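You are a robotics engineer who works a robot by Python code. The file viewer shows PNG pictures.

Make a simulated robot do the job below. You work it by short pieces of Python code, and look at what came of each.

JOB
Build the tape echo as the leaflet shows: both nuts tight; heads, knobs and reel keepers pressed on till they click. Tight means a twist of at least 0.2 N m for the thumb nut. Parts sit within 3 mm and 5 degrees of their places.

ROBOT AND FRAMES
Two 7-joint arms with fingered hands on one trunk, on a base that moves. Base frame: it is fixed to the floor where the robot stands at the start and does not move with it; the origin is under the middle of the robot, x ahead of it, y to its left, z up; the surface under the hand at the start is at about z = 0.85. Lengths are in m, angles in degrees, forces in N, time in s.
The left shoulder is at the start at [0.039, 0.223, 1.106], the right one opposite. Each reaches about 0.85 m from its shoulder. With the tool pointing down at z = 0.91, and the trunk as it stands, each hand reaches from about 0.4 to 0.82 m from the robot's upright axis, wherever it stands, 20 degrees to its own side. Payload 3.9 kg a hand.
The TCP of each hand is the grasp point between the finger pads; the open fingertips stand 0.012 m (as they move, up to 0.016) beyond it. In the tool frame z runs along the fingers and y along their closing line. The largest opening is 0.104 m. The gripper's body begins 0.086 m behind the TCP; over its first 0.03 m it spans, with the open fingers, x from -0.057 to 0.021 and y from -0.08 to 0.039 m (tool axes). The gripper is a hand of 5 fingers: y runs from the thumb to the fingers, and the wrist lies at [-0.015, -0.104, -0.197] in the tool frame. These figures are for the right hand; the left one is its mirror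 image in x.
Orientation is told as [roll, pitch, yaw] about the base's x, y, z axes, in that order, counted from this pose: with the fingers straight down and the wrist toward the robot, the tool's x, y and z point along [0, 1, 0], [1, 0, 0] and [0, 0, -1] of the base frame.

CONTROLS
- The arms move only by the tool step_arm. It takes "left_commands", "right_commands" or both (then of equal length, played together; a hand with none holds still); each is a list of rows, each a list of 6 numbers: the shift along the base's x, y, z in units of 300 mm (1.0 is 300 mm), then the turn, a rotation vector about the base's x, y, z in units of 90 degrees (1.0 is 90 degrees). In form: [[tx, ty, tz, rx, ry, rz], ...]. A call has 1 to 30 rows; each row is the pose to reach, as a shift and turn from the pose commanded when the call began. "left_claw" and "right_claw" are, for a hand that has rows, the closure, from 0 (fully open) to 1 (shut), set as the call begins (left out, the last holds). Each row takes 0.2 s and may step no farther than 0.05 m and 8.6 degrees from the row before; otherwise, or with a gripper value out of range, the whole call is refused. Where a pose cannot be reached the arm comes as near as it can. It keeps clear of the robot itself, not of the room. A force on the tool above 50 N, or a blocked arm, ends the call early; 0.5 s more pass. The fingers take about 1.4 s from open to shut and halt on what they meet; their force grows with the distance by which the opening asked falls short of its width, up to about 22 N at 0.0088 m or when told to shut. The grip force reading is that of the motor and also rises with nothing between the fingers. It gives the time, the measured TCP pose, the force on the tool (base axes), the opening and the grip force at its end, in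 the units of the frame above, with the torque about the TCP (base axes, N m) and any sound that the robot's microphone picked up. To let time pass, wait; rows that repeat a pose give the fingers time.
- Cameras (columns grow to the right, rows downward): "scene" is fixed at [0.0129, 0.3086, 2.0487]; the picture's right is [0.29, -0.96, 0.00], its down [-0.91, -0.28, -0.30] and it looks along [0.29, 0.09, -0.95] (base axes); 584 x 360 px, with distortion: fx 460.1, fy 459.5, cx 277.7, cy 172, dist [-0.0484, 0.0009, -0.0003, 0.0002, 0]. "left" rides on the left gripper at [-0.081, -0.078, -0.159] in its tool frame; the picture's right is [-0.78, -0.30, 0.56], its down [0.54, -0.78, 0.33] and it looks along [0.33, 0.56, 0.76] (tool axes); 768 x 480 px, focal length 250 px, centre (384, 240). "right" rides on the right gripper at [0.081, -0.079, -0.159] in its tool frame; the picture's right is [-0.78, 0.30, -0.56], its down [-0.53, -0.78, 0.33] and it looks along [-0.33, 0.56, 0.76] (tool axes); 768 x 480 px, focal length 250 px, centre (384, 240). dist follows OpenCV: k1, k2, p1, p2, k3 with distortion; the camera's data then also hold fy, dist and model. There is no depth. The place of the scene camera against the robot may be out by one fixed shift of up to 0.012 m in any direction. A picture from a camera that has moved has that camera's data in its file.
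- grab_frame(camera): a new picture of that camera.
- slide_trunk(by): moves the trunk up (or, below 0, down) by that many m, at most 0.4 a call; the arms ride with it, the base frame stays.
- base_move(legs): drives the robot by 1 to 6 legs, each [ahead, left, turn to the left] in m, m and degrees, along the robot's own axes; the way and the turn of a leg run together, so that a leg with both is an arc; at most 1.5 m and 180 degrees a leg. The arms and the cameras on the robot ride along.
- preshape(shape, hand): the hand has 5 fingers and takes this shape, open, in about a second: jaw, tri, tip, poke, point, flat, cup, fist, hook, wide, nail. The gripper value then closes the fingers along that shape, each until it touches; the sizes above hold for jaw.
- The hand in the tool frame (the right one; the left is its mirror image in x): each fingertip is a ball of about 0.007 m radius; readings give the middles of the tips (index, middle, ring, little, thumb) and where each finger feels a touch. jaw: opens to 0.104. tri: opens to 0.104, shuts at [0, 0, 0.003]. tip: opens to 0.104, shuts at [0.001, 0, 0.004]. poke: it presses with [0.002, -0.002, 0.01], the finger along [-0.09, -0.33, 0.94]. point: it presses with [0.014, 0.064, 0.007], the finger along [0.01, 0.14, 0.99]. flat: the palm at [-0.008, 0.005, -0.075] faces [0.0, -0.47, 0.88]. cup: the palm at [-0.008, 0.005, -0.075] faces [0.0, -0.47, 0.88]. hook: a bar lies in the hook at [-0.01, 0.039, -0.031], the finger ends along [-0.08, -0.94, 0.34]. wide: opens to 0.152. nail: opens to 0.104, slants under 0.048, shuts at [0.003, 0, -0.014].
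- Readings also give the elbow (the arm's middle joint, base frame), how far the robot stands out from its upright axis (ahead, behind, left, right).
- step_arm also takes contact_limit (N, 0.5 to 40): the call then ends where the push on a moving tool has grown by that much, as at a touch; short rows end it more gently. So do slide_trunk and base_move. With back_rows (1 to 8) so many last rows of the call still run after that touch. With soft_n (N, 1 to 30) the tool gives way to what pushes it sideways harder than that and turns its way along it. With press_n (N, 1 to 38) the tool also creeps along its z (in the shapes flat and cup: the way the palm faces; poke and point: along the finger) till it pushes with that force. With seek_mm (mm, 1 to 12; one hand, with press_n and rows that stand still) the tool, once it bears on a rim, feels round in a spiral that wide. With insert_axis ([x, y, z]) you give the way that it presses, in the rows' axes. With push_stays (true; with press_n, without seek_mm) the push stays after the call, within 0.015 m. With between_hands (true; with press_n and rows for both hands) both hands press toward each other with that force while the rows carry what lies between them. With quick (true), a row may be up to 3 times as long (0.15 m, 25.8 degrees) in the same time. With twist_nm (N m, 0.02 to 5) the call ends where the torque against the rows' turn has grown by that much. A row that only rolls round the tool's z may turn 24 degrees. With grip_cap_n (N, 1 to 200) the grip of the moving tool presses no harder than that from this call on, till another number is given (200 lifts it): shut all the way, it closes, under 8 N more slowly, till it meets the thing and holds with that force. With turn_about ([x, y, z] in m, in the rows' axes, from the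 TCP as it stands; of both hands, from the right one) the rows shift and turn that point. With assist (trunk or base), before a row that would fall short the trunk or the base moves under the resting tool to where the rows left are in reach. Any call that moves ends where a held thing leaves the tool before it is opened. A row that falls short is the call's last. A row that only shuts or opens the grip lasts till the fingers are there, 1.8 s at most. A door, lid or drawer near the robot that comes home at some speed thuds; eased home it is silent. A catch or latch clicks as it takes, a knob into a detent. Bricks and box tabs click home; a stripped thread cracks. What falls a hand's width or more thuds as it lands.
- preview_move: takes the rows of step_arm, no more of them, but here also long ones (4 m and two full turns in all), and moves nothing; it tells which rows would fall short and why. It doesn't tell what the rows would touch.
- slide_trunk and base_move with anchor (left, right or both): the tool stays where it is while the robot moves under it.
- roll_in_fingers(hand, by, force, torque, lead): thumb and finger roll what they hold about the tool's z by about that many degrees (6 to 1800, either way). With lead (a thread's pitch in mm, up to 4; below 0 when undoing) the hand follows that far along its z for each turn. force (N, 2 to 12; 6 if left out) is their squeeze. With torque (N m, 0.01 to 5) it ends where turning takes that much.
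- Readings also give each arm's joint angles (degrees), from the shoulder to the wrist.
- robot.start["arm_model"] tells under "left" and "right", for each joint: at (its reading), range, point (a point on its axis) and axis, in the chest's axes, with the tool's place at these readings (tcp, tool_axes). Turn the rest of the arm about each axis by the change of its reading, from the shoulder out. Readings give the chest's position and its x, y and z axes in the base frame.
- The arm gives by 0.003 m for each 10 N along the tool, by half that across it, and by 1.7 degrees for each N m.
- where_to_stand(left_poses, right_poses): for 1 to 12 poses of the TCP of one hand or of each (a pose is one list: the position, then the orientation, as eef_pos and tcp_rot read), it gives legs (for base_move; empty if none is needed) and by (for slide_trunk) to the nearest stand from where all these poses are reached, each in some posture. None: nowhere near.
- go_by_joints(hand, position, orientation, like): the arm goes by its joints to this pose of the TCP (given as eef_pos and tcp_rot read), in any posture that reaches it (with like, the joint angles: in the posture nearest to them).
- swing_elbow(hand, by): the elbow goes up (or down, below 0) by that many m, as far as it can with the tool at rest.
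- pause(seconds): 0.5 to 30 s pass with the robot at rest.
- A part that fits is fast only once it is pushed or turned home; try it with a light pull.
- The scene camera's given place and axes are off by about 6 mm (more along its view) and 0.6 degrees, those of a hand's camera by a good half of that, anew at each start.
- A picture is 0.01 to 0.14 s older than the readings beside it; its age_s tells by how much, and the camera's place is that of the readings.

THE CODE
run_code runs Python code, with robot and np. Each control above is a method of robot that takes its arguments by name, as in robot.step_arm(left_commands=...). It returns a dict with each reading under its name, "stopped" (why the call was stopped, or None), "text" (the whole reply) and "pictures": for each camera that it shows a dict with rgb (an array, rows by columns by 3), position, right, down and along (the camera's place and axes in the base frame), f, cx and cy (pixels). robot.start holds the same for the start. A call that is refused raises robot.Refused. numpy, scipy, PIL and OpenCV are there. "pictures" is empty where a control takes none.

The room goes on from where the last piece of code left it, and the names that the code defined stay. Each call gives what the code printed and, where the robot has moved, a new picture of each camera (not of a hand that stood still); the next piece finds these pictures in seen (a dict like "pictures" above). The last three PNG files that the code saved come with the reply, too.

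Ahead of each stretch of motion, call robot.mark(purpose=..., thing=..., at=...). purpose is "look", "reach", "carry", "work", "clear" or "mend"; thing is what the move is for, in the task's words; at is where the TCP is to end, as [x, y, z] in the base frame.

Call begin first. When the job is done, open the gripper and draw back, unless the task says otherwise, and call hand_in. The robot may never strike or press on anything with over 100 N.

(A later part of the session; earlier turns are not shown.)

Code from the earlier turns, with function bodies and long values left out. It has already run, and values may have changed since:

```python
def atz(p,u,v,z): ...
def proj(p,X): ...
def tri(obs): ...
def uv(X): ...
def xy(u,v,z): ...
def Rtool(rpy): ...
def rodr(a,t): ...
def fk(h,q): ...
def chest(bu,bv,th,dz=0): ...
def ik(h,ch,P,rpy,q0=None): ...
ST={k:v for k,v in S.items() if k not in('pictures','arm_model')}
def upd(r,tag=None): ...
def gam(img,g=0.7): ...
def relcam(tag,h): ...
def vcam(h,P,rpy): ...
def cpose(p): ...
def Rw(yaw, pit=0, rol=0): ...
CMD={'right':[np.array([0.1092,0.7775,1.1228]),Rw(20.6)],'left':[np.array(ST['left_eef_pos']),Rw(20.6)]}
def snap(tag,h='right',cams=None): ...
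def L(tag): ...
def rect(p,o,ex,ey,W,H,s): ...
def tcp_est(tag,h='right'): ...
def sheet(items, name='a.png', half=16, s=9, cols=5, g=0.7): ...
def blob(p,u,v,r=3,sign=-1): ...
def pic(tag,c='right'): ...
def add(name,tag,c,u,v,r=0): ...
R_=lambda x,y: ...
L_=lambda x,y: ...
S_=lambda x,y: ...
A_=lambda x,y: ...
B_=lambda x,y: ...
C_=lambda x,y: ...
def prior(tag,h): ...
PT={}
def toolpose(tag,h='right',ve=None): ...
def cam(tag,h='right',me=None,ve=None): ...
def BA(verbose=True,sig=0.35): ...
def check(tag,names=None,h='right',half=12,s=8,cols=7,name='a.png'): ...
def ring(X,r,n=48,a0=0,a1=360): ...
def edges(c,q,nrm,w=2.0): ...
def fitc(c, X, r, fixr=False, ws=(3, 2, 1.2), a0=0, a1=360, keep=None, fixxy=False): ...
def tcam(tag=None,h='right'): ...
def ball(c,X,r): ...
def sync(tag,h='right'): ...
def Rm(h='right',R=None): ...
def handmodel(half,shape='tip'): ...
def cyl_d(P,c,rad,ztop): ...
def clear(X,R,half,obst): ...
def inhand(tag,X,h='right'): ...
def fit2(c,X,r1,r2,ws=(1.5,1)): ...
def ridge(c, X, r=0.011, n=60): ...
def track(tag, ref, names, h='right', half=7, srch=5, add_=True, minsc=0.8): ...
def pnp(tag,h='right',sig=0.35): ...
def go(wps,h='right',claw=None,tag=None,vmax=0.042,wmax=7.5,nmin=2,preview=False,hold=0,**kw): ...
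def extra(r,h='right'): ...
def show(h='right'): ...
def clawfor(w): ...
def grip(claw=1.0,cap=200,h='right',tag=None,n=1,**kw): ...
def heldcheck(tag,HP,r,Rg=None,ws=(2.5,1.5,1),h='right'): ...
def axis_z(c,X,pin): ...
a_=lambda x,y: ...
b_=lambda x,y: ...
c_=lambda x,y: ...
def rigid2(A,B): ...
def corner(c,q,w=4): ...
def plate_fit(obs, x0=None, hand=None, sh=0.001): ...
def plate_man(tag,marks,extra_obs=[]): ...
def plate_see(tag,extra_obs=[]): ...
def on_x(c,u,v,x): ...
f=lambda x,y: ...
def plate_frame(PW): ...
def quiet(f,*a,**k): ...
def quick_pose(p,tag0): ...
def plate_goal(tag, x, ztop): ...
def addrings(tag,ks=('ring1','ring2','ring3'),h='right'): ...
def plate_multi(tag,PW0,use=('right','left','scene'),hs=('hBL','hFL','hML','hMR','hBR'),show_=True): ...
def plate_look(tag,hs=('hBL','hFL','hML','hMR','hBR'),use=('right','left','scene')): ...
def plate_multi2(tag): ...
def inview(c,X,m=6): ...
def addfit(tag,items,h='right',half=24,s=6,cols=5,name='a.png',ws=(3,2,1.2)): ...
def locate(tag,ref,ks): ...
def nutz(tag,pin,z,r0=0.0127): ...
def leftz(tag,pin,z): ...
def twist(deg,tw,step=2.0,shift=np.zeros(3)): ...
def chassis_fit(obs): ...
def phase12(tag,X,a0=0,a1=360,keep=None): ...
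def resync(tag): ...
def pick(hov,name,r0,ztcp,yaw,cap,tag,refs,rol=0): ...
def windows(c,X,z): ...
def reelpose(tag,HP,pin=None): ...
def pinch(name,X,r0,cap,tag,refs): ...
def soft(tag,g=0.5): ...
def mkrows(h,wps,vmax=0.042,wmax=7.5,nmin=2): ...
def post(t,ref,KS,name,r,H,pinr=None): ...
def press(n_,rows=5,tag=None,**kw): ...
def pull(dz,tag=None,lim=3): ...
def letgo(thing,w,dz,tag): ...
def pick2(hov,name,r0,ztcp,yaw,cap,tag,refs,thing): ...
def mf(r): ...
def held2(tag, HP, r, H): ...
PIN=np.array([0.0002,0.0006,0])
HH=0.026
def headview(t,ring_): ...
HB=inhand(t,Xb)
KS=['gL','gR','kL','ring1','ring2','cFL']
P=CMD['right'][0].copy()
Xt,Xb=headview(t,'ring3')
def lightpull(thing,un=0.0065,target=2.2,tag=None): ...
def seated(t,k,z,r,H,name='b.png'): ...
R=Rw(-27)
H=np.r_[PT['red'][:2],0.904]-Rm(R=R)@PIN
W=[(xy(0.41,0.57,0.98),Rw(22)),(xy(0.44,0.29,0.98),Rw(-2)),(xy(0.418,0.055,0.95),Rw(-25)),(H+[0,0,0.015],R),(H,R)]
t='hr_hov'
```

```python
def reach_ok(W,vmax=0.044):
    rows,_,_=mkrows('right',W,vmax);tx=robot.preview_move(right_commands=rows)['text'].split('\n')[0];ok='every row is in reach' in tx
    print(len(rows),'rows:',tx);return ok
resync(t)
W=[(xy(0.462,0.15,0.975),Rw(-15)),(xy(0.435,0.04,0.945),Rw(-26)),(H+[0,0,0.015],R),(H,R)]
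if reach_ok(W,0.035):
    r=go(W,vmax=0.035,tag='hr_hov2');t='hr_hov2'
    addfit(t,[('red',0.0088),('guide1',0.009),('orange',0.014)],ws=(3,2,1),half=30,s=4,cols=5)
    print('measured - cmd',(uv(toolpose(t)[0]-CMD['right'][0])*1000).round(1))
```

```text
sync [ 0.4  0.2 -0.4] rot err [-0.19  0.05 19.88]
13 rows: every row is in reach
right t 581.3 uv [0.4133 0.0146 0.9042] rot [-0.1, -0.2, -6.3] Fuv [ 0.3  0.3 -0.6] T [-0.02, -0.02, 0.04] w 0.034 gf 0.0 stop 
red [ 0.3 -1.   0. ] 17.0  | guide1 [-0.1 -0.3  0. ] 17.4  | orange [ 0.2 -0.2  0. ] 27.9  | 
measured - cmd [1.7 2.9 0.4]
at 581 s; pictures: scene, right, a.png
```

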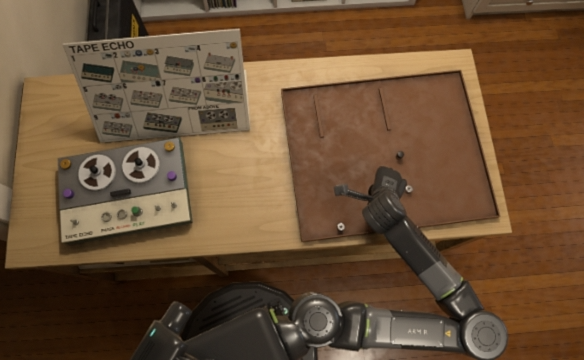

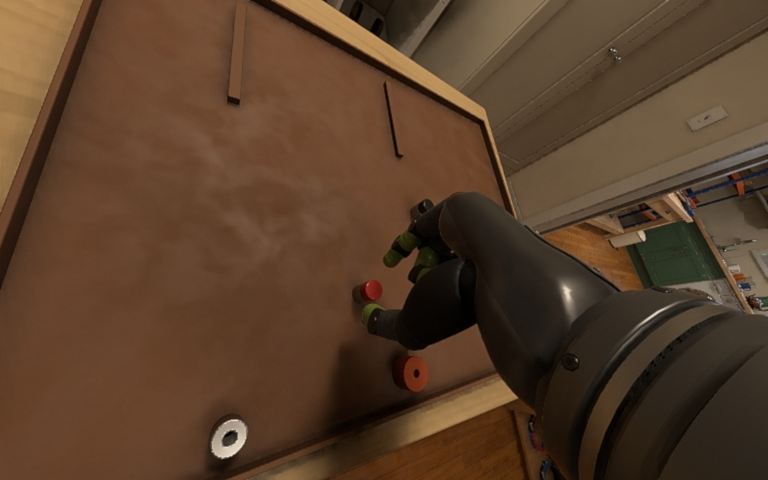

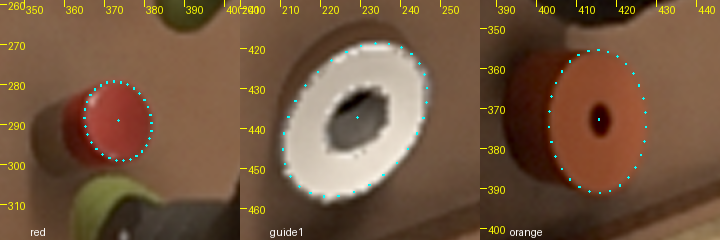

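```python
def pick2(hov,name,r0,ztcp,yaw,cap,tag,refs,thing,g=0.4):
    c=cam(hov);X,rr,_=fitc(c,PT[name],r0);soft(hov,g);R=CMD['right'][1]
    Xg=np.r_[X[:2],ztcp]-Rm(R=R)@PIN
    robot.mark(purpose='reach',thing=thing,at=Xg.tolist())
    tg=tag+'_dn';r=go([(Xg+[0,0,0.012],R),(Xg,R)],vmax=0.010,contact_limit=4,tag=tg)
    if r['stopped']: print('STOPPED');return None
    c=cam(tg);Xd,rd,_=fitc(c,np.r_[X[:2],PT[name][2]],r0);hp=inhand(tg,Xd);print('before pinch, in hand',(hp*1000).round(1),'d',round(rd*2000,1))
    if abs(hp[0]-PIN[0])>0.0017 or abs(hp[1]-PIN[1])>0.003:
        d=Rm()@np.r_[(hp-PIN)[:2],0]*0.85;tg+='2';go([(CMD['right'][0]+d,None)],vmax=0.003,contact_limit=4,tag=tg)
        c=cam(tg);Xd,rd,_=fitc(c,Xd,r0);hp=inhand(tg,Xd);print('corrected, in hand',(hp*1000).round(1))
        if abs(hp[0]-PIN[0])>0.002 or abs(hp[1]-PIN[1])>0.0035: print('OFF CENTRE');return None
    return pinch(name,Xd,r0,cap,tag,refs)
HP=pick2(t,'red',0.0088,0.8770,-27,10,'hr_grip',[],'red head',g=0.7)
```

```text
soft sync [1.7 2.9 0.4]
right t 583.1 uv [0.4143 0.0113 0.8774] rot [-0.1, -0.2, -6.3] Fuv [ 0.7 -0.5  0.3] T [-0.01, -0.02, 0.02] w 0.034 gf 0.1 stop 
before pinch, in hand [-1.  -0.6 -2.7] d 17.0
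right t 585.0 uv [0.4142 0.0115 0.8773] rot [-0.2, -0.2, -6.3] Fuv [ 1.  -0.3  0.4] T [0.04, 0.01, -0.02] w 0.0149 gf 9.9 stop 
   right_mean force: [0.08, -0.14, 0.18]
   right_touch: [[0.001, 0.0065, 0.0044], -, -, -, [-0.0011, -0.0128, 0.0027]]
  tips [0.0003, 0.0102, 0.0044] [0.0003, -0.0167, 0.0026]
part [0.4116 0.0105 0.8799] d 16.9 in hand [-2.1 -2.3 -2.8]
at 585 s; pictures: scene, right, b.png
```

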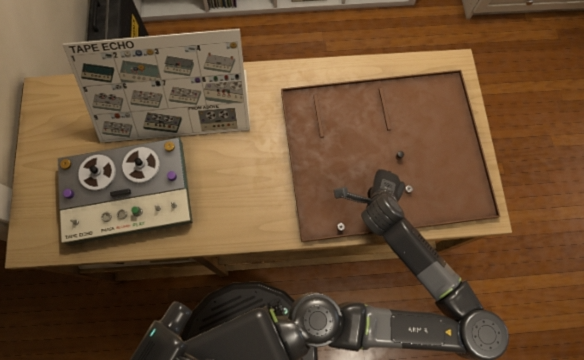

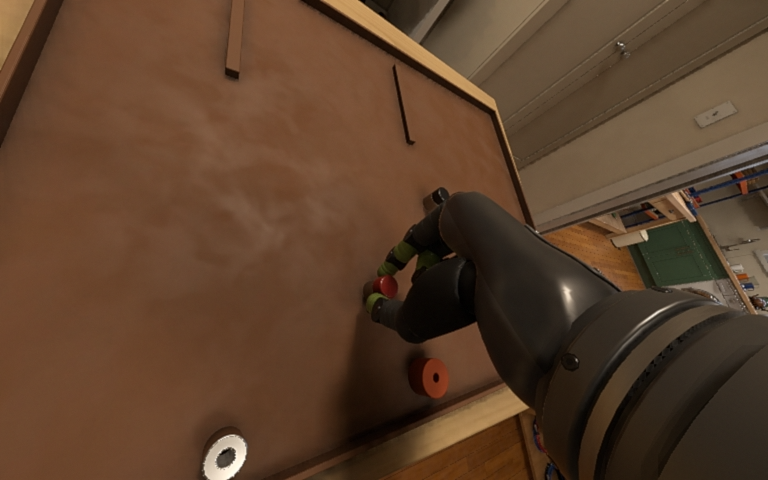

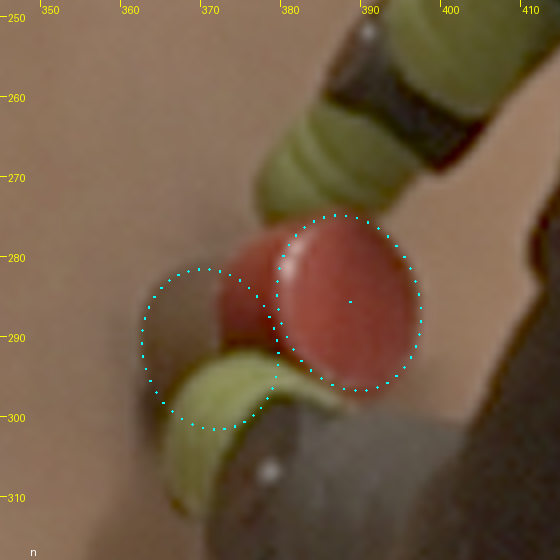

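```python
soft('hr_grip');P=CMD['right'][0].copy()
R=Rw(25);T=PT['ring2']+[0,0,HH+0.007]-Rm(R=R)@HP
robot.mark(purpose='carry',thing='red head to the RECORD ring',at=T.tolist())
r=go([(P+[0,0,0.012],None)],vmax=0.004,tag='hr_lift');t='hr_lift';print(r['right_fingertips'][0],r['right_fingertips'][4])
Xf,e=heldcheck(t,HP,0.0085)
sheet([(k,cam(k),380,285,[proj(cam(k),ring(toolpose(k)[0]+toolpose(k)[1]@HP,0.0085,30))]) for k in('hr_grip','hr_lift')],'a.png',half=30,s=10,g=0.5)
```

```text
soft sync [2.2 1.2 0.1]
right t 586.4 uv [0.4139 0.0107 0.8885] rot [-0.1, -0.2, -6.3] Fuv [ 0.2  1.  -0.3] T [0.04, 0.01, 0.01] w 0.0149 gf 10.4 stop 
   right_touch: [[0.0011, 0.0064, 0.0038], -, -, -, [-0.0002, -0.0122, 0.0025]]
[0.0003, 0.0102, 0.0044] [0.001, -0.0171, 0.0029]
held: shift [ 0.4 -0.4 -0. ] d 17.2
at 586 s; pictures: scene, right, a.png
```

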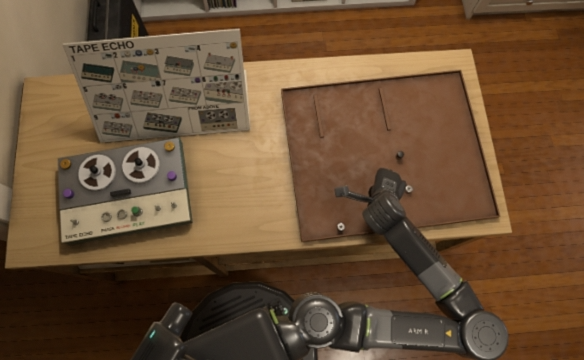

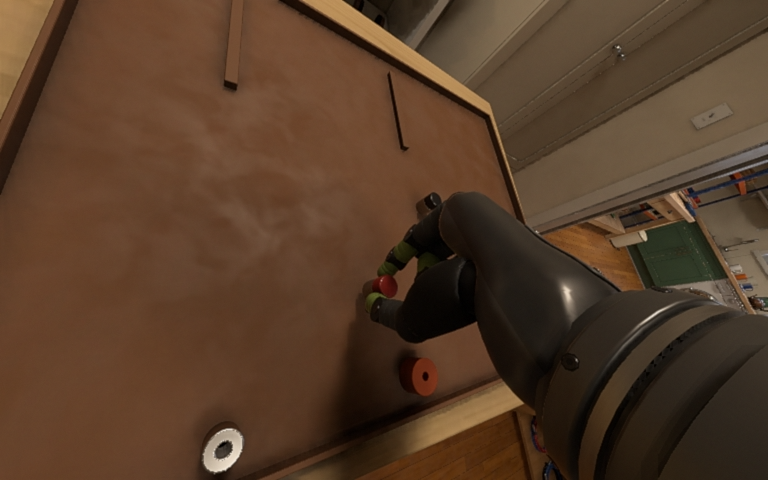

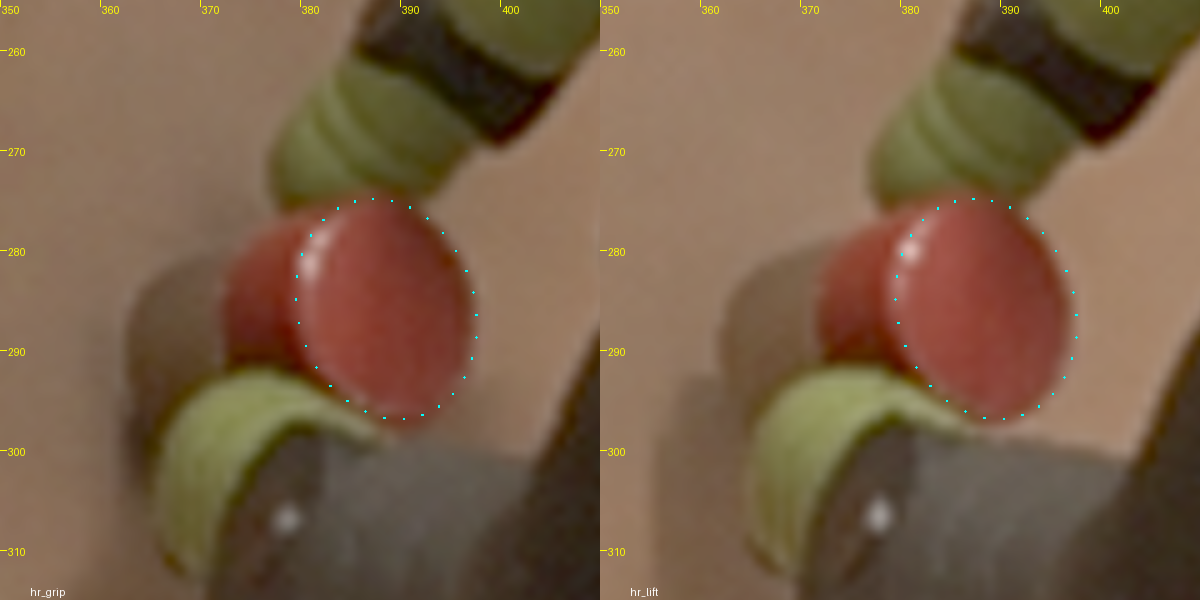

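```python
HP=inhand(t,Xf);soft(t);P=CMD['right'][0].copy();T=PT['ring2']+[0,0,HH+0.007]-Rm(R=R)@HP
W=[(P+[0,0,0.02],None),(xy(0.44,0.06,0.96),Rw(-22)),(xy(0.475,0.25,0.99),Rw(-4)),(xy(0.405,0.62,0.99),Rw(23)),(T+[0,0,0.033],R),(T,R)]
if reach_ok(W,0.04):
    r=go(W,vmax=0.04,claw=1.0,tag='hr_pin');t='hr_pin'
    KS=['gL','gR','kL','ring1','cFL'];locate(t,'hg_pin',KS)
    print(check(t,['gL','gR','ring1','kL','studL','cFL'],name='b.png'))
    Xt,Xb=headview(t,'ring2')
```

```text
soft sync [ 1.  -0.3 -1.3]
24 rows: every row is in reach
right t 592.2 uv [0.3989 0.6692 0.93  ] rot [0.2, 0.0, 45.7] Fuv [0.6 0.3 0. ] T [0.01, 0.01, 0.0] w 0.0148 gf 10.4 stop 
   right_touch: [[0.0013, 0.0064, 0.0036], -, -, -, [-0.0003, -0.0113, 0.003]]
{'gL': ([-0.5, -0.5], 0.92), 'gR': ([-0.5, -1.25], 0.89), 'kL': ([-0.25, -0.5], 0.98), 'ring1': ([-0.25, -0.5], 0.68), 'cFL': ([-0.25, 0.25], 0.88)}
pnp [-0.3 -0.5  0.4] [ 0.03  0.04 -0.1 ] {'cFL': [-0.1, -0.3], 'gL': [0.3, -0.0], 'gR': [-0.1, 0.3], 'kL': [-0.1, 0.3]}
{'gL': array([275.4, 170. ]), 'gR': array([479.3, 400.1]), 'ring1': array([335.8, 258.7]), 'kL': array([417.5, 168.3]), 'studL': array([375.2, 112.8]), 'cFL': array([175.1, 173. ])}
top shift [0.5 0.4 0. ] bottom vs top [-0.2  0.9 26. ]
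top [0.3976 0.6662 0.9337] top to ring [ -0.3  -0.1 -33.2] bottom to ring [-1.1 -0.4 -7.2]
measured - cmd [ 0.2 -0.5  0.2]
at 592 s; pictures: scene, right, b.png, a.png
```

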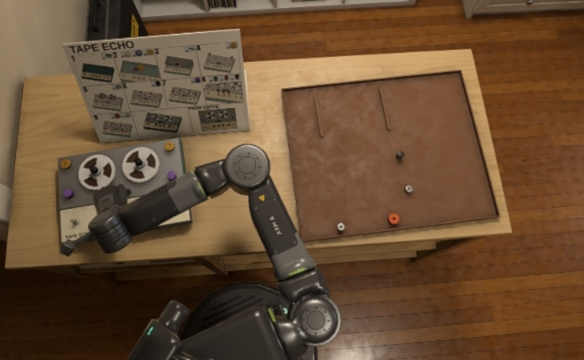

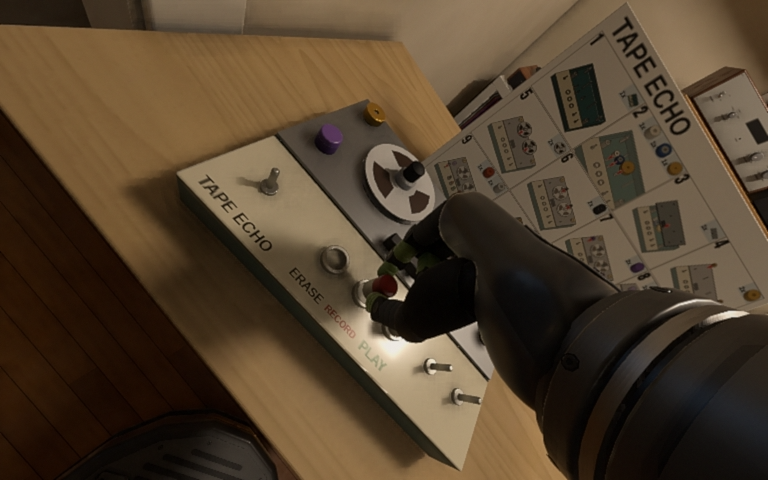

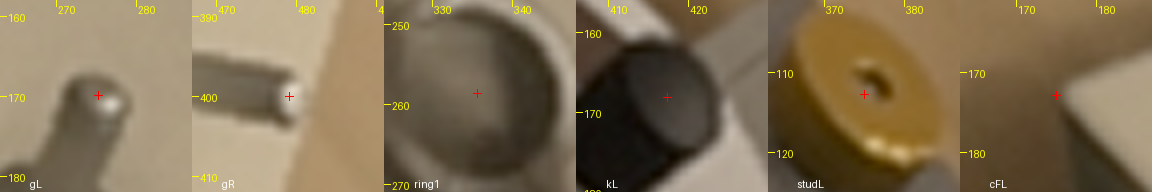

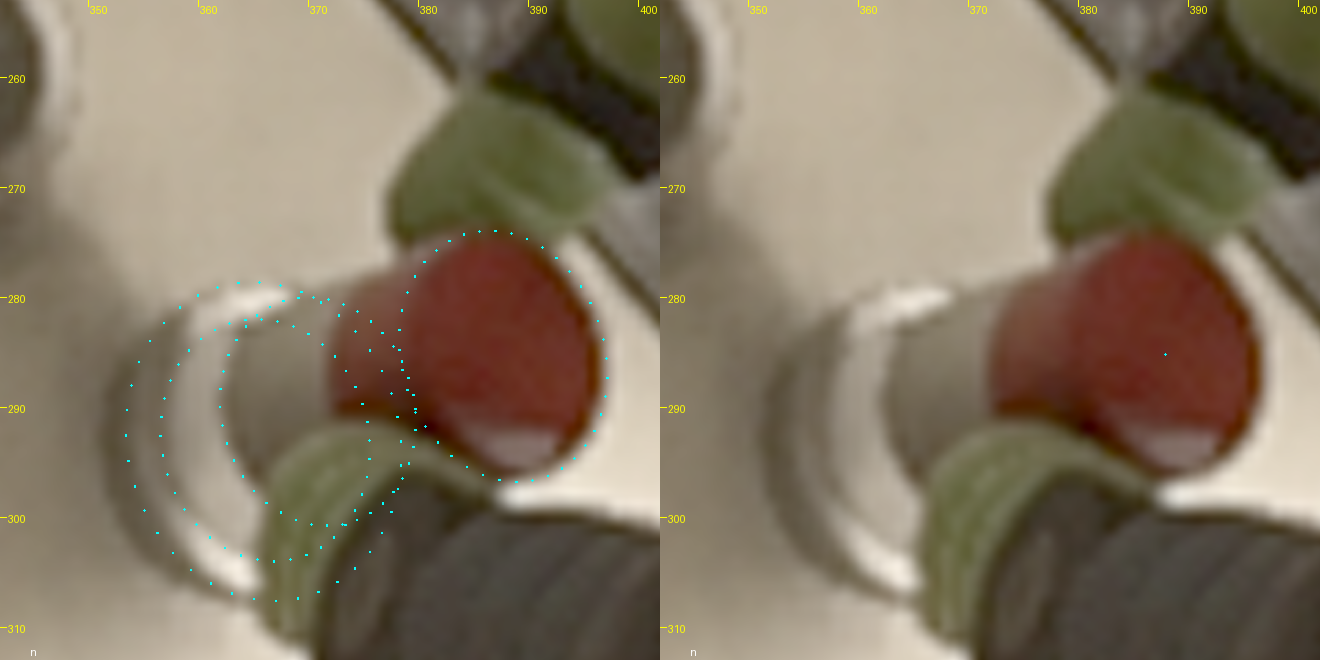

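```python
addrings(t,('ring1',));pnp(t);Xt,Xb=headview(t,'ring2');HP=inhand(t,Xt)
HB=inhand(t,Xb);soft(t);T=PT['ring2']+[0,0,0.0018]-toolpose(t)[1]@HB;P=CMD['right'][0].copy()
robot.mark(purpose='carry',thing='red head into the RECORD ring',at=(T-[0,0,0.007]).tolist())
r=go([(np.r_[T[:2],P[2]-0.003],None),(T,None)],vmax=0.003,contact_limit=2.5,tag='hr_m');t='hr_m'
locate(t,'hr_pin',KS);Xb0=toolpose(t)[0]+toolpose(t)[1]@HB;print('bottom to ring',(uv(PT['ring2']-Xb0)*1000).round(1))
Xt,Xb=headview(t,'ring2')
```

```text
pnp [-0.3 -0.4  0.3] [ 0.02  0.04 -0.11] {'cFL': [-0.0, -0.3], 'gL': [0.3, -0.0], 'ring1': [-0.2, -0.0], 'gR': [-0.0, 0.3], 'kL': [-0.1, 0.3]}
top shift [0.5 0.4 0. ] bottom vs top [-0.2  0.9 26. ]
top [0.3976 0.6662 0.9336] top to ring [ -0.3  -0.1 -33.2] bottom to ring [-1.1 -0.4 -7.2]
measured - cmd [ 0.2 -0.5  0.2]
soft sync [ 0.2 -0.5  0.2]
right t 593.4 uv [0.3993 0.6688 0.9261] rot [0.1, 0.0, 45.7] Fuv [ 0.1 -1.2 -0.3] T [0.0, 0.0, 0.02] w 0.0142 gf 10.5 stop 
   right_touch: [[0.0014, 0.0069, 0.0037], -, -, -, [0.0, -0.0113, 0.0026]]
{'gL': ([-1.0, 0.0], 0.98), 'gR': ([0.0, -0.5], 0.96), 'kL': ([-0.25, -0.25], 0.99), 'ring1': ([-0.25, -0.25], 0.96), 'cFL': ([-1.0, 0.0], 0.99)}
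pnp [ 0.1 -0.3 -0. ] [ 0.02  0.04 -0.13] {'cFL': [0.1, -0.2], 'gL': [0.6, -0.1], 'ring1': [-0.4, 0.1], 'gR': [-0.1, 0.3], 'kL': [-0.2, 0.2]}
bottom to ring [-0.6 -0.3 -1.7]
top shift [-0.1  0.1 -0. ] bottom vs top [-0.2  0.8 26. ]
top [0.3973 0.6661 0.9282] top to ring [ -0.   -0.  -27.7] bottom to ring [-0.8 -0.2 -1.7]
measured - cmd [ 0.6  0.4 -0.1]
at 593 s; pictures: scene, right, a.png
```

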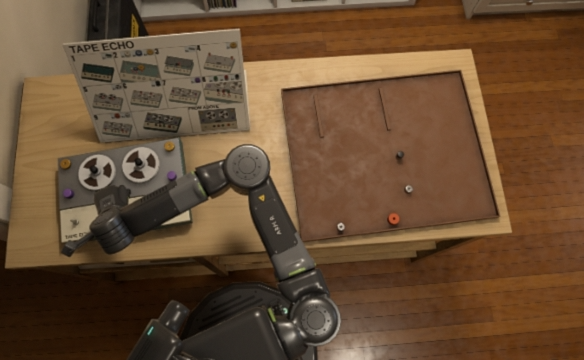

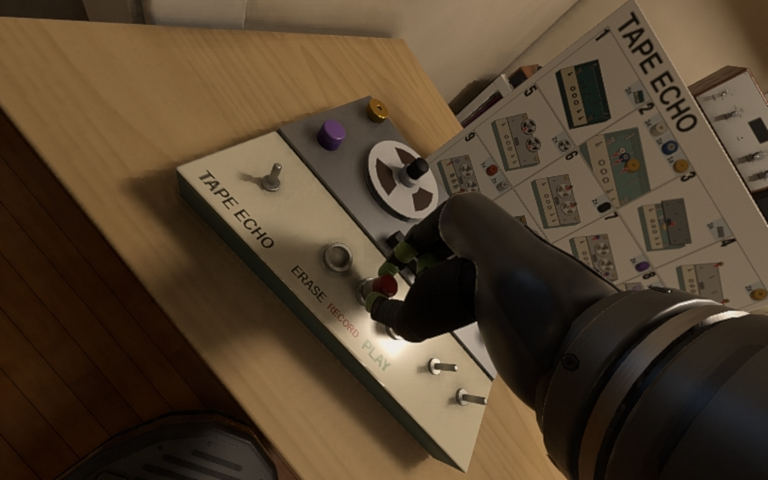

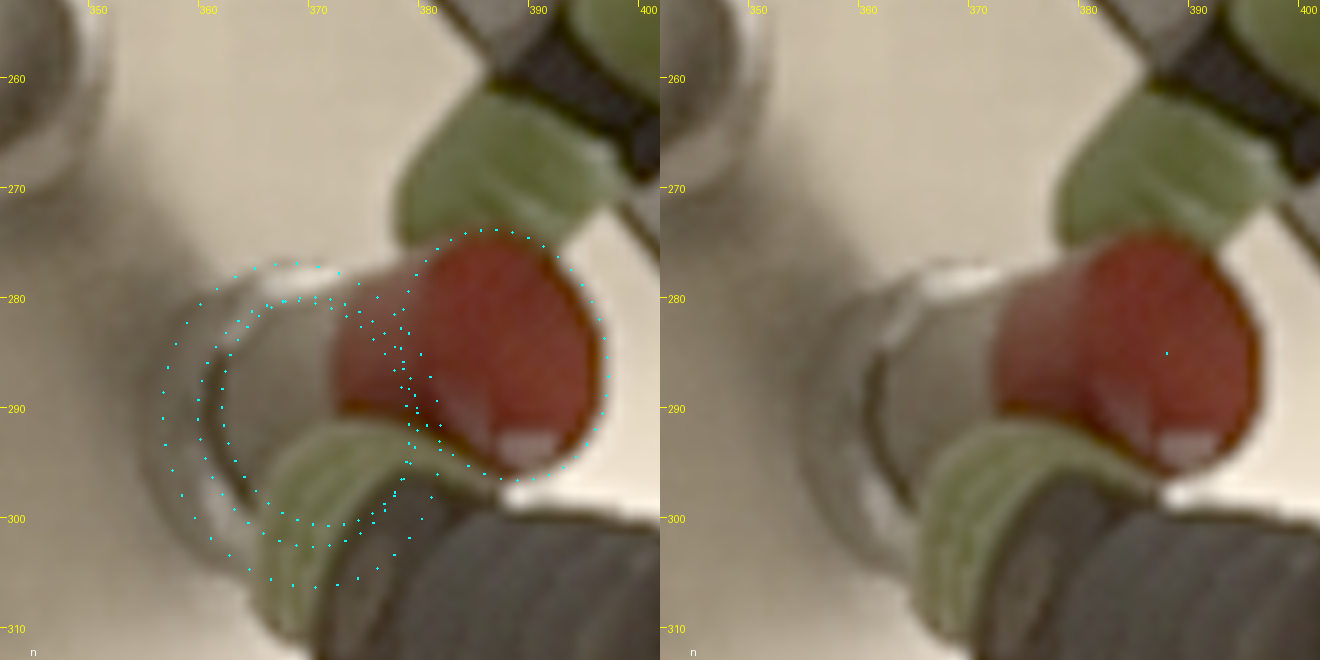

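```python
P=CMD['right'][0].copy();d=xy(-0.0005,-0.0002,0)-xy(0,0,0)
r=go([(P+d-[0,0,0.001],None),(P+d-[0,0,0.0078],None)],vmax=0.0025,contact_limit=2.5,tag='hr_in');t='hr_in';snapped='snap' in r['text']
locate(t,'hr_m',KS);Xb=toolpose(t)[0]+toolpose(t)[1]@HB;print('bottom',uv(Xb),'to ring',(uv(PT['ring2']-Xb)*1000).round(1))
if Xb[2]<0.8975:
    robot.mark(purpose='work',thing='press the red head home',at=(CMD['right'][0]-[0,0,0.002]).tolist())
    r=press(11,5,'hr_pr');t='hr_pr';locate(t,'hr_m',KS);snapped|='snap' in r['text']
    if snapped: r,F=lightpull('the red head',tag='hr_pull')
Xt,Xb=headview(t,'ring2')
```

```text
!! off by [-0.4  1.1  4.5]
right t 595.0 uv [0.3972 0.6688 0.9222] rot [0.1, 0.1, 45.7] Fuv [0.4 0.5 1.5] T [0.0, 0.0, -0.01] w 0.0143 gf 9.3 stop stopped in row 6 (right hand): the force on the tool changed by as much as was asked; the 
   right_touch: [[0.001, 0.0073, 0.0041], -, -, -, [0.0006, -0.0111, 0.003]]
{'gL': ([-1.25, 0.25], 0.99), 'gR': ([-1.0, -0.25], 0.99), 'kL': ([-1.0, -0.25], 0.99), 'ring1': ([-1.0, 0.25], 0.98), 'cFL': ([-1.25, 0.5], 0.99)}
pnp [ 0.4 -0.4  0.6] [ 0.01  0.04 -0.11] {'cFL': [0.0, -0.3], 'gL': [0.6, -0.1], 'ring1': [-0.3, -0.1], 'gR': [0.1, 0.3], 'kL': [-0.2, 0.3]}
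bottom [0.3968 0.6662 0.8992] to ring [ 0.5 -0.1  1.2]
top shift [-0.2  1.  -0. ] bottom vs top [-0.3 -0.1 26. ]
top [0.397  0.6661 0.9252] top to ring [  0.3   0.  -24.8] bottom to ring [0.4 0.2 1.2]
measured - cmd [ 0.4 -0.8  0.2]
at 595 s; pictures: scene, a.png
```

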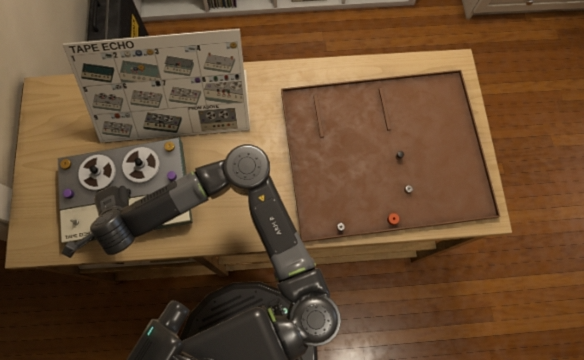

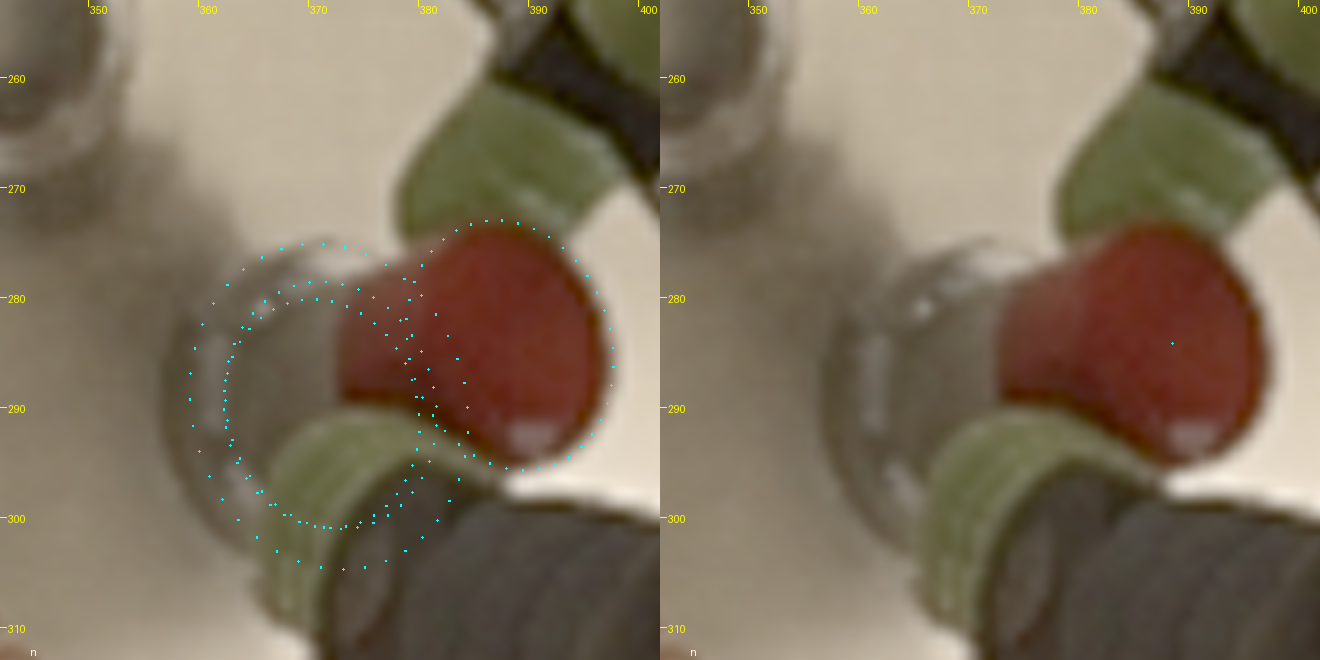

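```python
P=CMD['right'][0].copy();d=xy(0.0006,0.0001,0)-xy(0,0,0)
r=go([(P+d,None),(P+d-[0,0,0.0055],None)],vmax=0.002,contact_limit=4,tag='hr_in2');t='hr_in2';snapped='snap' in r['text']
locate(t,'hr_m',KS);Xb=toolpose(t)[0]+toolpose(t)[1]@HB;print('bottom',uv(Xb),'to ring',(uv(PT['ring2']-Xb)*1000).round(1))
if Xb[2]<0.8972:
    robot.mark(purpose='work',thing='press the red head home',at=(CMD['right'][0]-[0,0,0.002]).tolist())
    r=press(11,5,'hr_pr');t='hr_pr';locate(t,'hr_m',KS);snapped|='snap' in r['text']
    if snapped: r,F=lightpull('the red head',tag='hr_pull')
Xt,Xb=headview(t,'ring2')
```

```text
!! off by [-0.3  0.   5.3]
right t 596.5 uv [0.3975 0.6689 0.922 ] rot [0.2, 0.1, 45.7] Fuv [ 0.4 -0.6  2.3] T [0.0, 0.03, -0.01] w 0.0126 gf 9.7 stop stopped in row 5 (right hand): the force on the tool changed by as much as was asked; the 
   right_touch: [[0.0005, 0.0069, 0.0042], -, -, -, [-0.0003, -0.0097, 0.0031]]
{'gL': ([-1.25, 0.0], 0.99), 'gR': ([-1.25, -0.25], 0.98), 'kL': ([-1.0, -0.25], 0.99), 'ring1': ([-1.0, 0.0], 0.98), 'cFL': ([-1.5, 0.25], 0.99)}
pnp [ 0.4 -0.6  0.5] [-0.    0.03 -0.09] {'cFL': [0.1, -0.3], 'gL': [0.5, -0.1], 'ring1': [-0.5, 0.0], 'gR': [0.2, 0.2], 'kL': [-0.2, 0.2]}
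bottom [0.3971 0.6663 0.899 ] to ring [ 0.3 -0.2  1.5]
top shift [-0.6  1.3 -0. ] bottom vs top [ 0.2 -0.4 26. ]
top [0.3978 0.666  0.925 ] top to ring [ -0.4   0.1 -24.5] bottom to ring [ 0.2 -0.   1.5]
measured - cmd [ 0.4 -0.8  0.2]
at 597 s; pictures: scene, a.png
```

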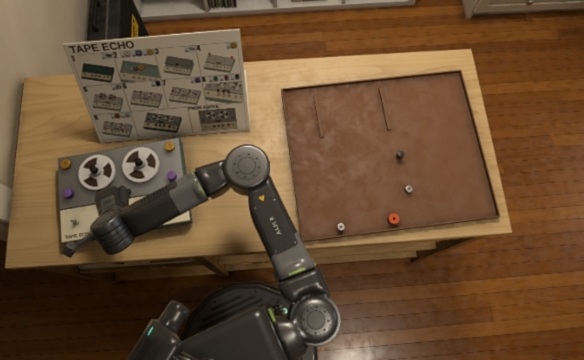

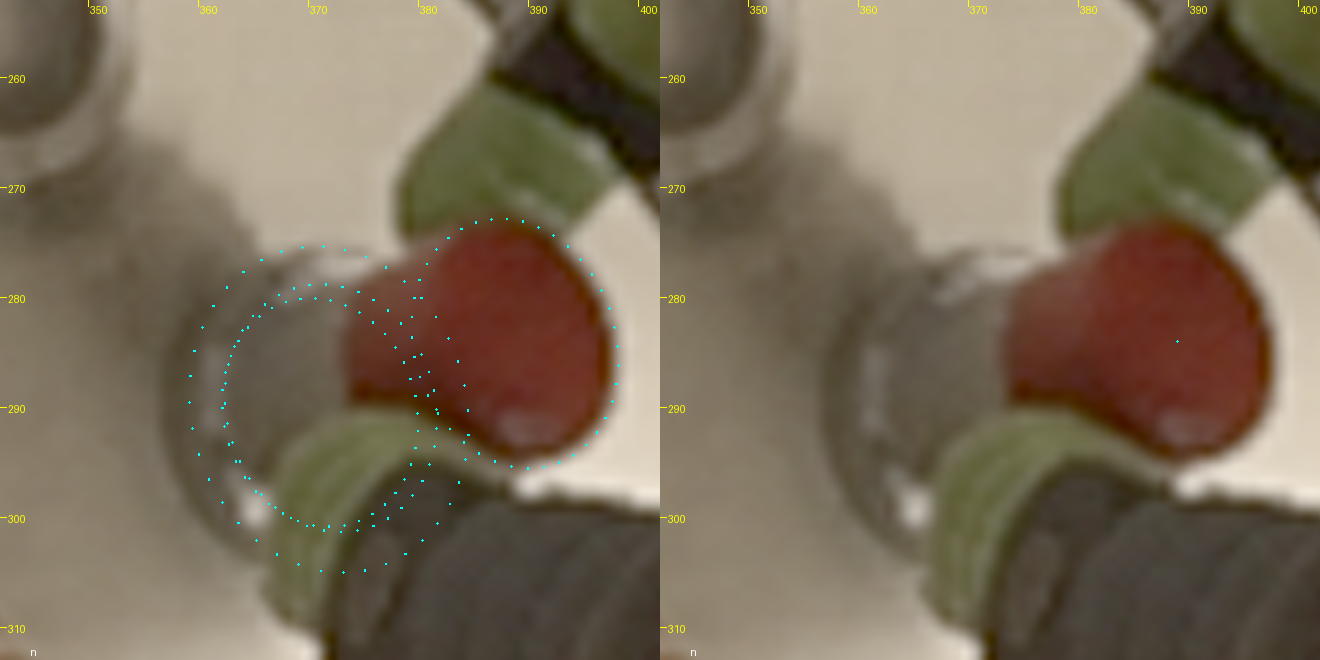

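```python
P=CMD['right'][0].copy();d=xy(0.0007,-0.0002,0)-xy(0,0,0)
r=go([(P+[0,0,0.002],None),(P+d+[0,0,0.003],None)],vmax=0.002,tag='hr_m2');t='hr_m2'
locate(t,'hr_m',KS);Xt,Xb=headview(t,'ring2')
it=[]
for k,rg in(('hg_m','ring3'),('hr_m','ring2'),('hr_in','ring2'),('hr_m2','ring2')):
    c=cam(k);it.append((k,c,*proj(c,PT[rg]),[proj(c,PT[rg])]))
sheet(it,'b.png',half=22,s=8,cols=4,g=0.5)
```

```text
right t 597.4 uv [0.3979 0.6677 0.9239] rot [0.1, 0.1, 45.7] Fuv [-0.5 -0.5  0.3] T [-0.03, 0.03, -0.01] w 0.0119 gf 9.9 stop 
   right_touch: [[0.0002, 0.0071, 0.0041], -, -, -, [-0.0002, -0.0103, 0.0031]]
{'gL': ([-0.75, -0.75], 0.99), 'gR': ([0.0, -0.5], 0.99), 'kL': ([-0.5, -0.75], 0.99), 'ring1': ([-0.5, -0.25], 0.99), 'cFL': ([-1.25, -0.5], 0.99)}
pnp [ 0.2 -0.5 -0.3] [ 0.02  0.03 -0.11] {'cFL': [0.1, -0.2], 'gL': [0.5, -0.0], 'ring1': [-0.4, -0.1], 'gR': [-0.1, 0.3], 'kL': [-0.2, 0.2]}
top shift [-0.3  0.9 -0. ] bottom vs top [ 0.9 -0.1 26. ]
top [0.3973 0.6656 0.9262] top to ring [ -0.    0.5 -25.8] bottom to ring [ 0.5 -0.3  0.2]
measured - cmd [-0.2 -1.2 -1.6]
at 597 s; pictures: scene, a.png, b.png
```

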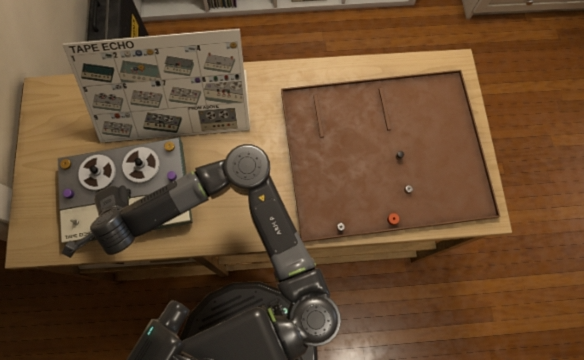

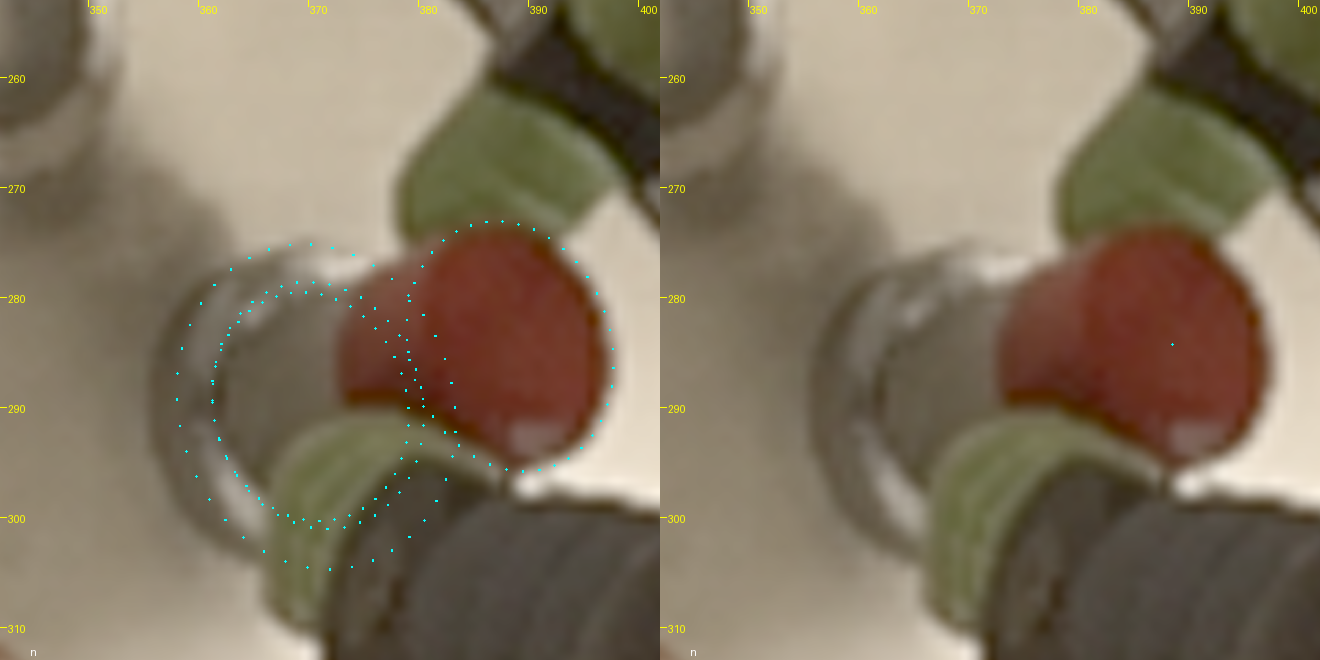

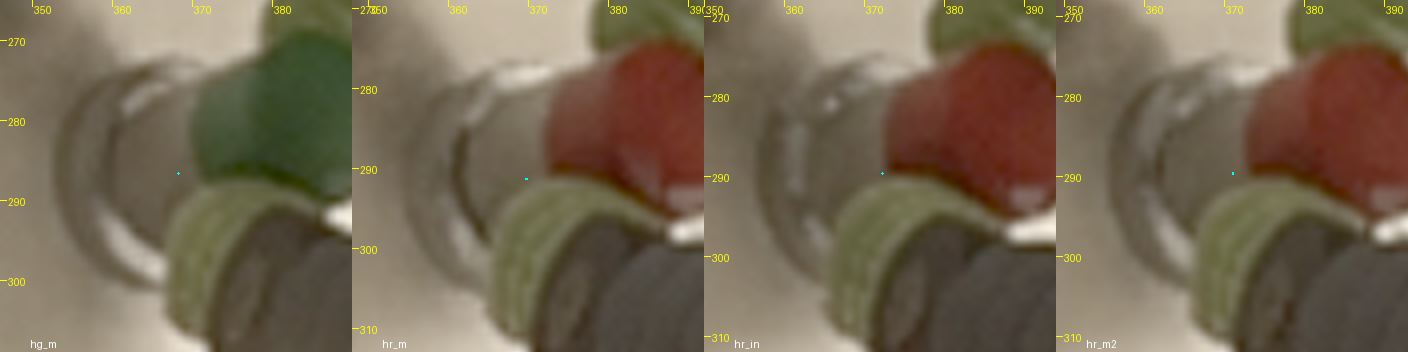

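```python
HP=inhand(t,Xt);HB=HP+[0,0,HH-0.0008];P=CMD['right'][0].copy();d=xy(0.0002,0,0)-xy(0,0,0)
r=go([(P+d-[0,0,0.008],None)],vmax=0.002,contact_limit=3,tag='hr_in3');t='hr_in3';snapped='snap' in r['text']
locate(t,'hr_m',KS);Xb=toolpose(t)[0]+toolpose(t)[1]@HB;print('bottom',uv(Xb),'to ring',(uv(PT['ring2']-Xb)*1000).round(1))
if Xb[2]<0.8975:
    robot.mark(purpose='work',thing='press the red head home',at=(CMD['right'][0]-[0,0,0.002]).tolist())
    r=press(11,5,'hr_pr');t='hr_pr';locate(t,'hr_m',KS);snapped|='snap' in r['text']
    if snapped: r,F=lightpull('the red head',tag='hr_pull')
Xt,Xb=headview(t,'ring2')
```

```text
right t 599.0 uv [0.3982 0.6693 0.9184] rot [0.2, 0.0, 45.7] Fuv [0.2 0.5 1.6] T [0.01, -0.01, -0.01] w 0.0119 gf 10.7 stop 
   right_touch: [[-0.0008, 0.007, 0.0036], -, -, -, [0.0004, -0.0103, 0.0024]]
{'gL': ([-1.75, 0.0], 0.99), 'gR': ([-1.0, 0.0], 0.98), 'kL': ([-1.0, -0.25], 0.99), 'ring1': ([-1.25, 0.25], 0.95), 'cFL': ([-2.25, 0.25], 0.99)}
pnp [ 0.8 -0.5  0.3] [ 0.    0.03 -0.12] {'cFL': [0.1, -0.2], 'gL': [0.6, -0.1], 'ring1': [-0.4, -0.1], 'gR': [0.1, 0.3], 'kL': [-0.3, 0.2]}
bottom [0.3984 0.6662 0.8958] to ring [-1.1 -0.1  4.7]
right t 600.3 uv [0.3981 0.6682 0.9156] rot [0.3, -0.2, 45.6] Fuv [-0.9 -1.5 10.7] T [0.0, 0.0, 0.0] w 0.012 gf 9.8 stop 
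   right_mean force: [-0.2, -0.84, 6.99]
   right_touch: [[0.0, 0.0065, 0.0039], -, -, -, [-0.0003, -0.0107, 0.0025]]
   heard: snap
{'gL': ([-1.5, 0.25], 0.99), 'gR': ([-0.75, 0.25], 0.96), 'kL': ([-0.75, -0.25], 0.99), 'ring1': ([-1.0, 0.25], 0.94), 'cFL': ([-1.75, 0.5], 0.97)}
pnp [ 0.7 -0.3  0.3] [ 0.01  0.05 -0.11] {'cFL': [0.1, -0.3], 'gL': [0.6, -0.1], 'ring1': [-0.4, 0.1], 'gR': [0.1, 0.2], 'kL': [-0.3, 0.3]}
right t 601.3 uv [0.3993 0.6684 0.9187] rot [0.1, 0.0, 45.7] Fuv [-0.4 -0.9  0.3] T [0.0, -0.03, 0.01] w 0.0118 gf 9.6 stop 
   right_mean force: [0.28, -0.57, 1.3]
   right_touch: [[-0.0002, 0.0065, 0.0043], -, -, -, [0.0005, -0.0104, 0.0027]]
right t 602.4 uv [0.3993 0.6681 0.9191] rot [0.2, 0.0, 45.7] Fuv [-0.5  0.5 -1.9] T [0.03, 0.0, 0.0] w 0.0121 gf 10.3 stop 
   right_mean force: [-0.99, 1.47, -1.64]
   right_touch: [[0.0001, 0.0072, 0.0048], -, -, -, [-0.0002, -0.0105, 0.0032]]
pull [-0.8  1.  -1.7] rose mm 3.5
top shift [-1.2  0.5 -0. ] bottom vs top [-0.   0.4 26. ]
top [0.3992 0.6655 0.9185] top to ring [ -1.9   0.6 -18.1] bottom to ring [-2.2  0.3  7.9]
measured - cmd [-0.5  0.3 -3.3]
at 602 s; pictures: scene, right, a.png
```

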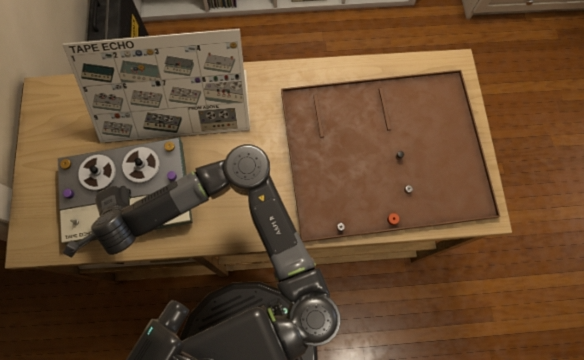

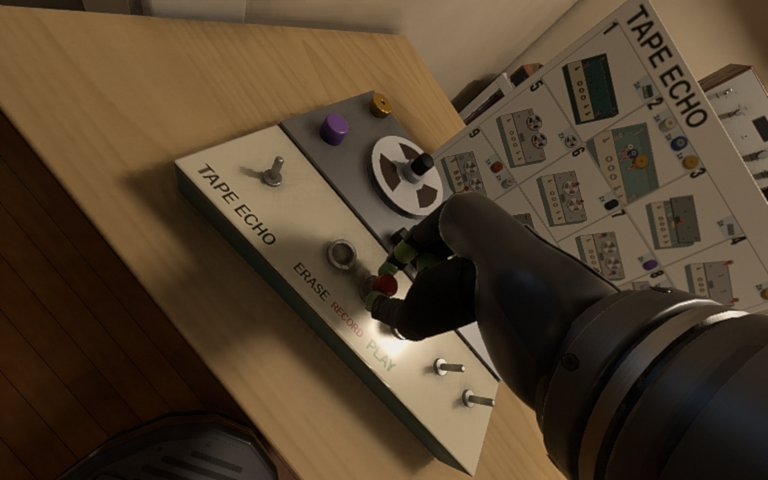

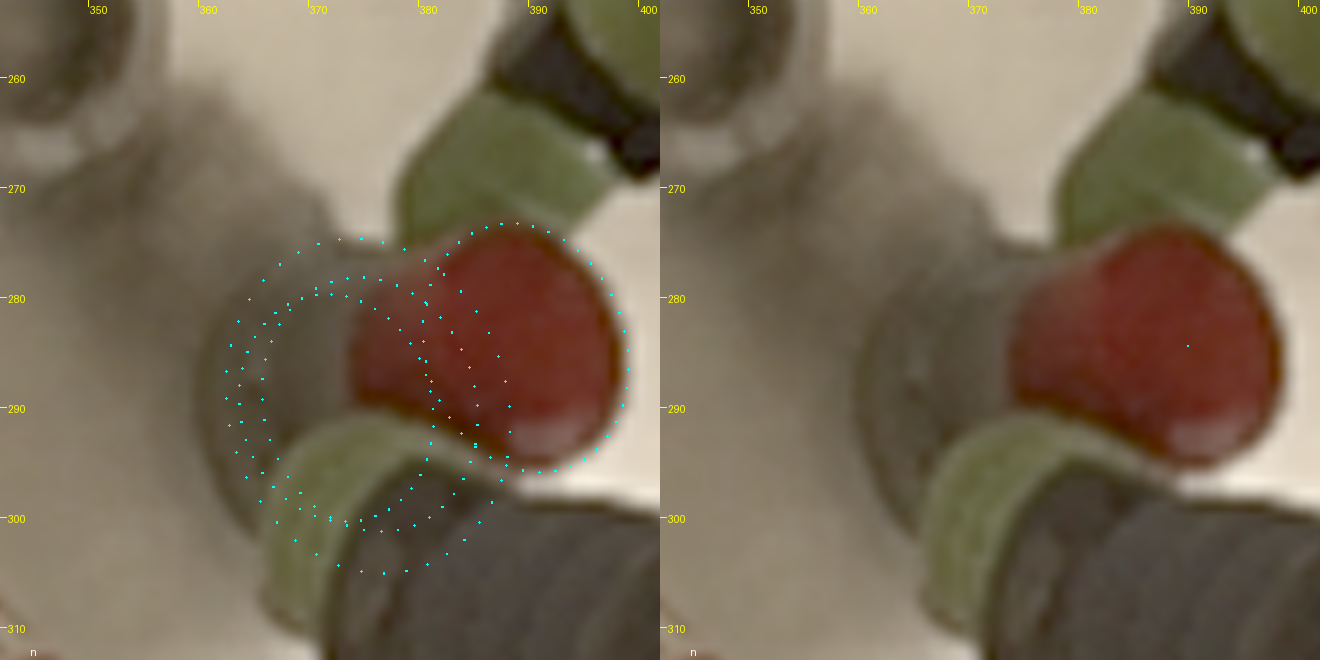

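```python
letgo('red head',0.036,0.035,'hr_up');t='hr_up';locate(t,'hr_pin',KS);resync(t)
seated(t,'ring2',0.921,0.0088,0.0207)
R=Rw(-27);H=np.r_[PT['black'][:2],0.904]-Rm(R=R)@PIN
W=[(xy(0.41,0.61,0.985),Rw(22)),(xy(0.48,0.28,0.985),Rw(-2)),(xy(0.51,-0.03,0.95),Rw(-25)),(H+[0,0,0.015],R),(H,R)]
if reach_ok(W):
    robot.mark(purpose='reach',thing='black head',at=H.tolist())
    r=go(W,vmax=0.044,tag='hb_hov');t='hb_hov'
    addfit(t,[('black',0.0087),('guide2',0.0088),('orange',0.014)],ws=(3,2,1),half=30,s=5,cols=5)
    print('measured - cmd',(uv(toolpose(t)[0]-CMD['right'][0])*1000).round(1))
```

```text
right t 605.2 uv [0.3988 0.6685 0.9544] rot [0.2, 0.0, 45.7] Fuv [0.  0.6 0.1] T [-0.02, 0.02, 0.02] w 0.0361 gf 0.0 stop 
{'gL': ([-1.5, 0.25], 0.98), 'gR': ([-1.0, -0.25], 0.91), 'kL': ([-2.0, 0.5], 0.92), 'ring1': ([-1.5, -0.5], 0.88), 'cFL': ([-2.0, 0.25], 0.98)}
pnp [ 0.7 -0.8  0.8] [ 0.05 -0.01 -0.1 ] {'cFL': [0.2, -0.2], 'gL': [0.1, -0.1], 'ring1': [-0.1, 0.5], 'gR': [-0.3, 0.2], 'kL': [0.5, -0.2]}
sync [-0.1 -0.1  0.4] rot err [ 0.15  0.25 -0.48]
ring2 top off [ 0.4 -0.3  0. ] d 17.5
23 rows: every row is in reach
right t 610.8 uv [ 0.5121 -0.075   0.9036] rot [-0.1, -0.1, -5.6] Fuv [-0.6  0.3  0. ] T [0.0, -0.01, 0.0] w 0.0361 gf 0.1 stop 
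black [-0.1  0.   0. ] 16.9  | guide2 [-0.3 -0.8  0. ] 18.4  | orange out

measured - cmd [ 0.4 -0.3 -1.1]
at 611 s; pictures: scene, right, b.png, a.png
```

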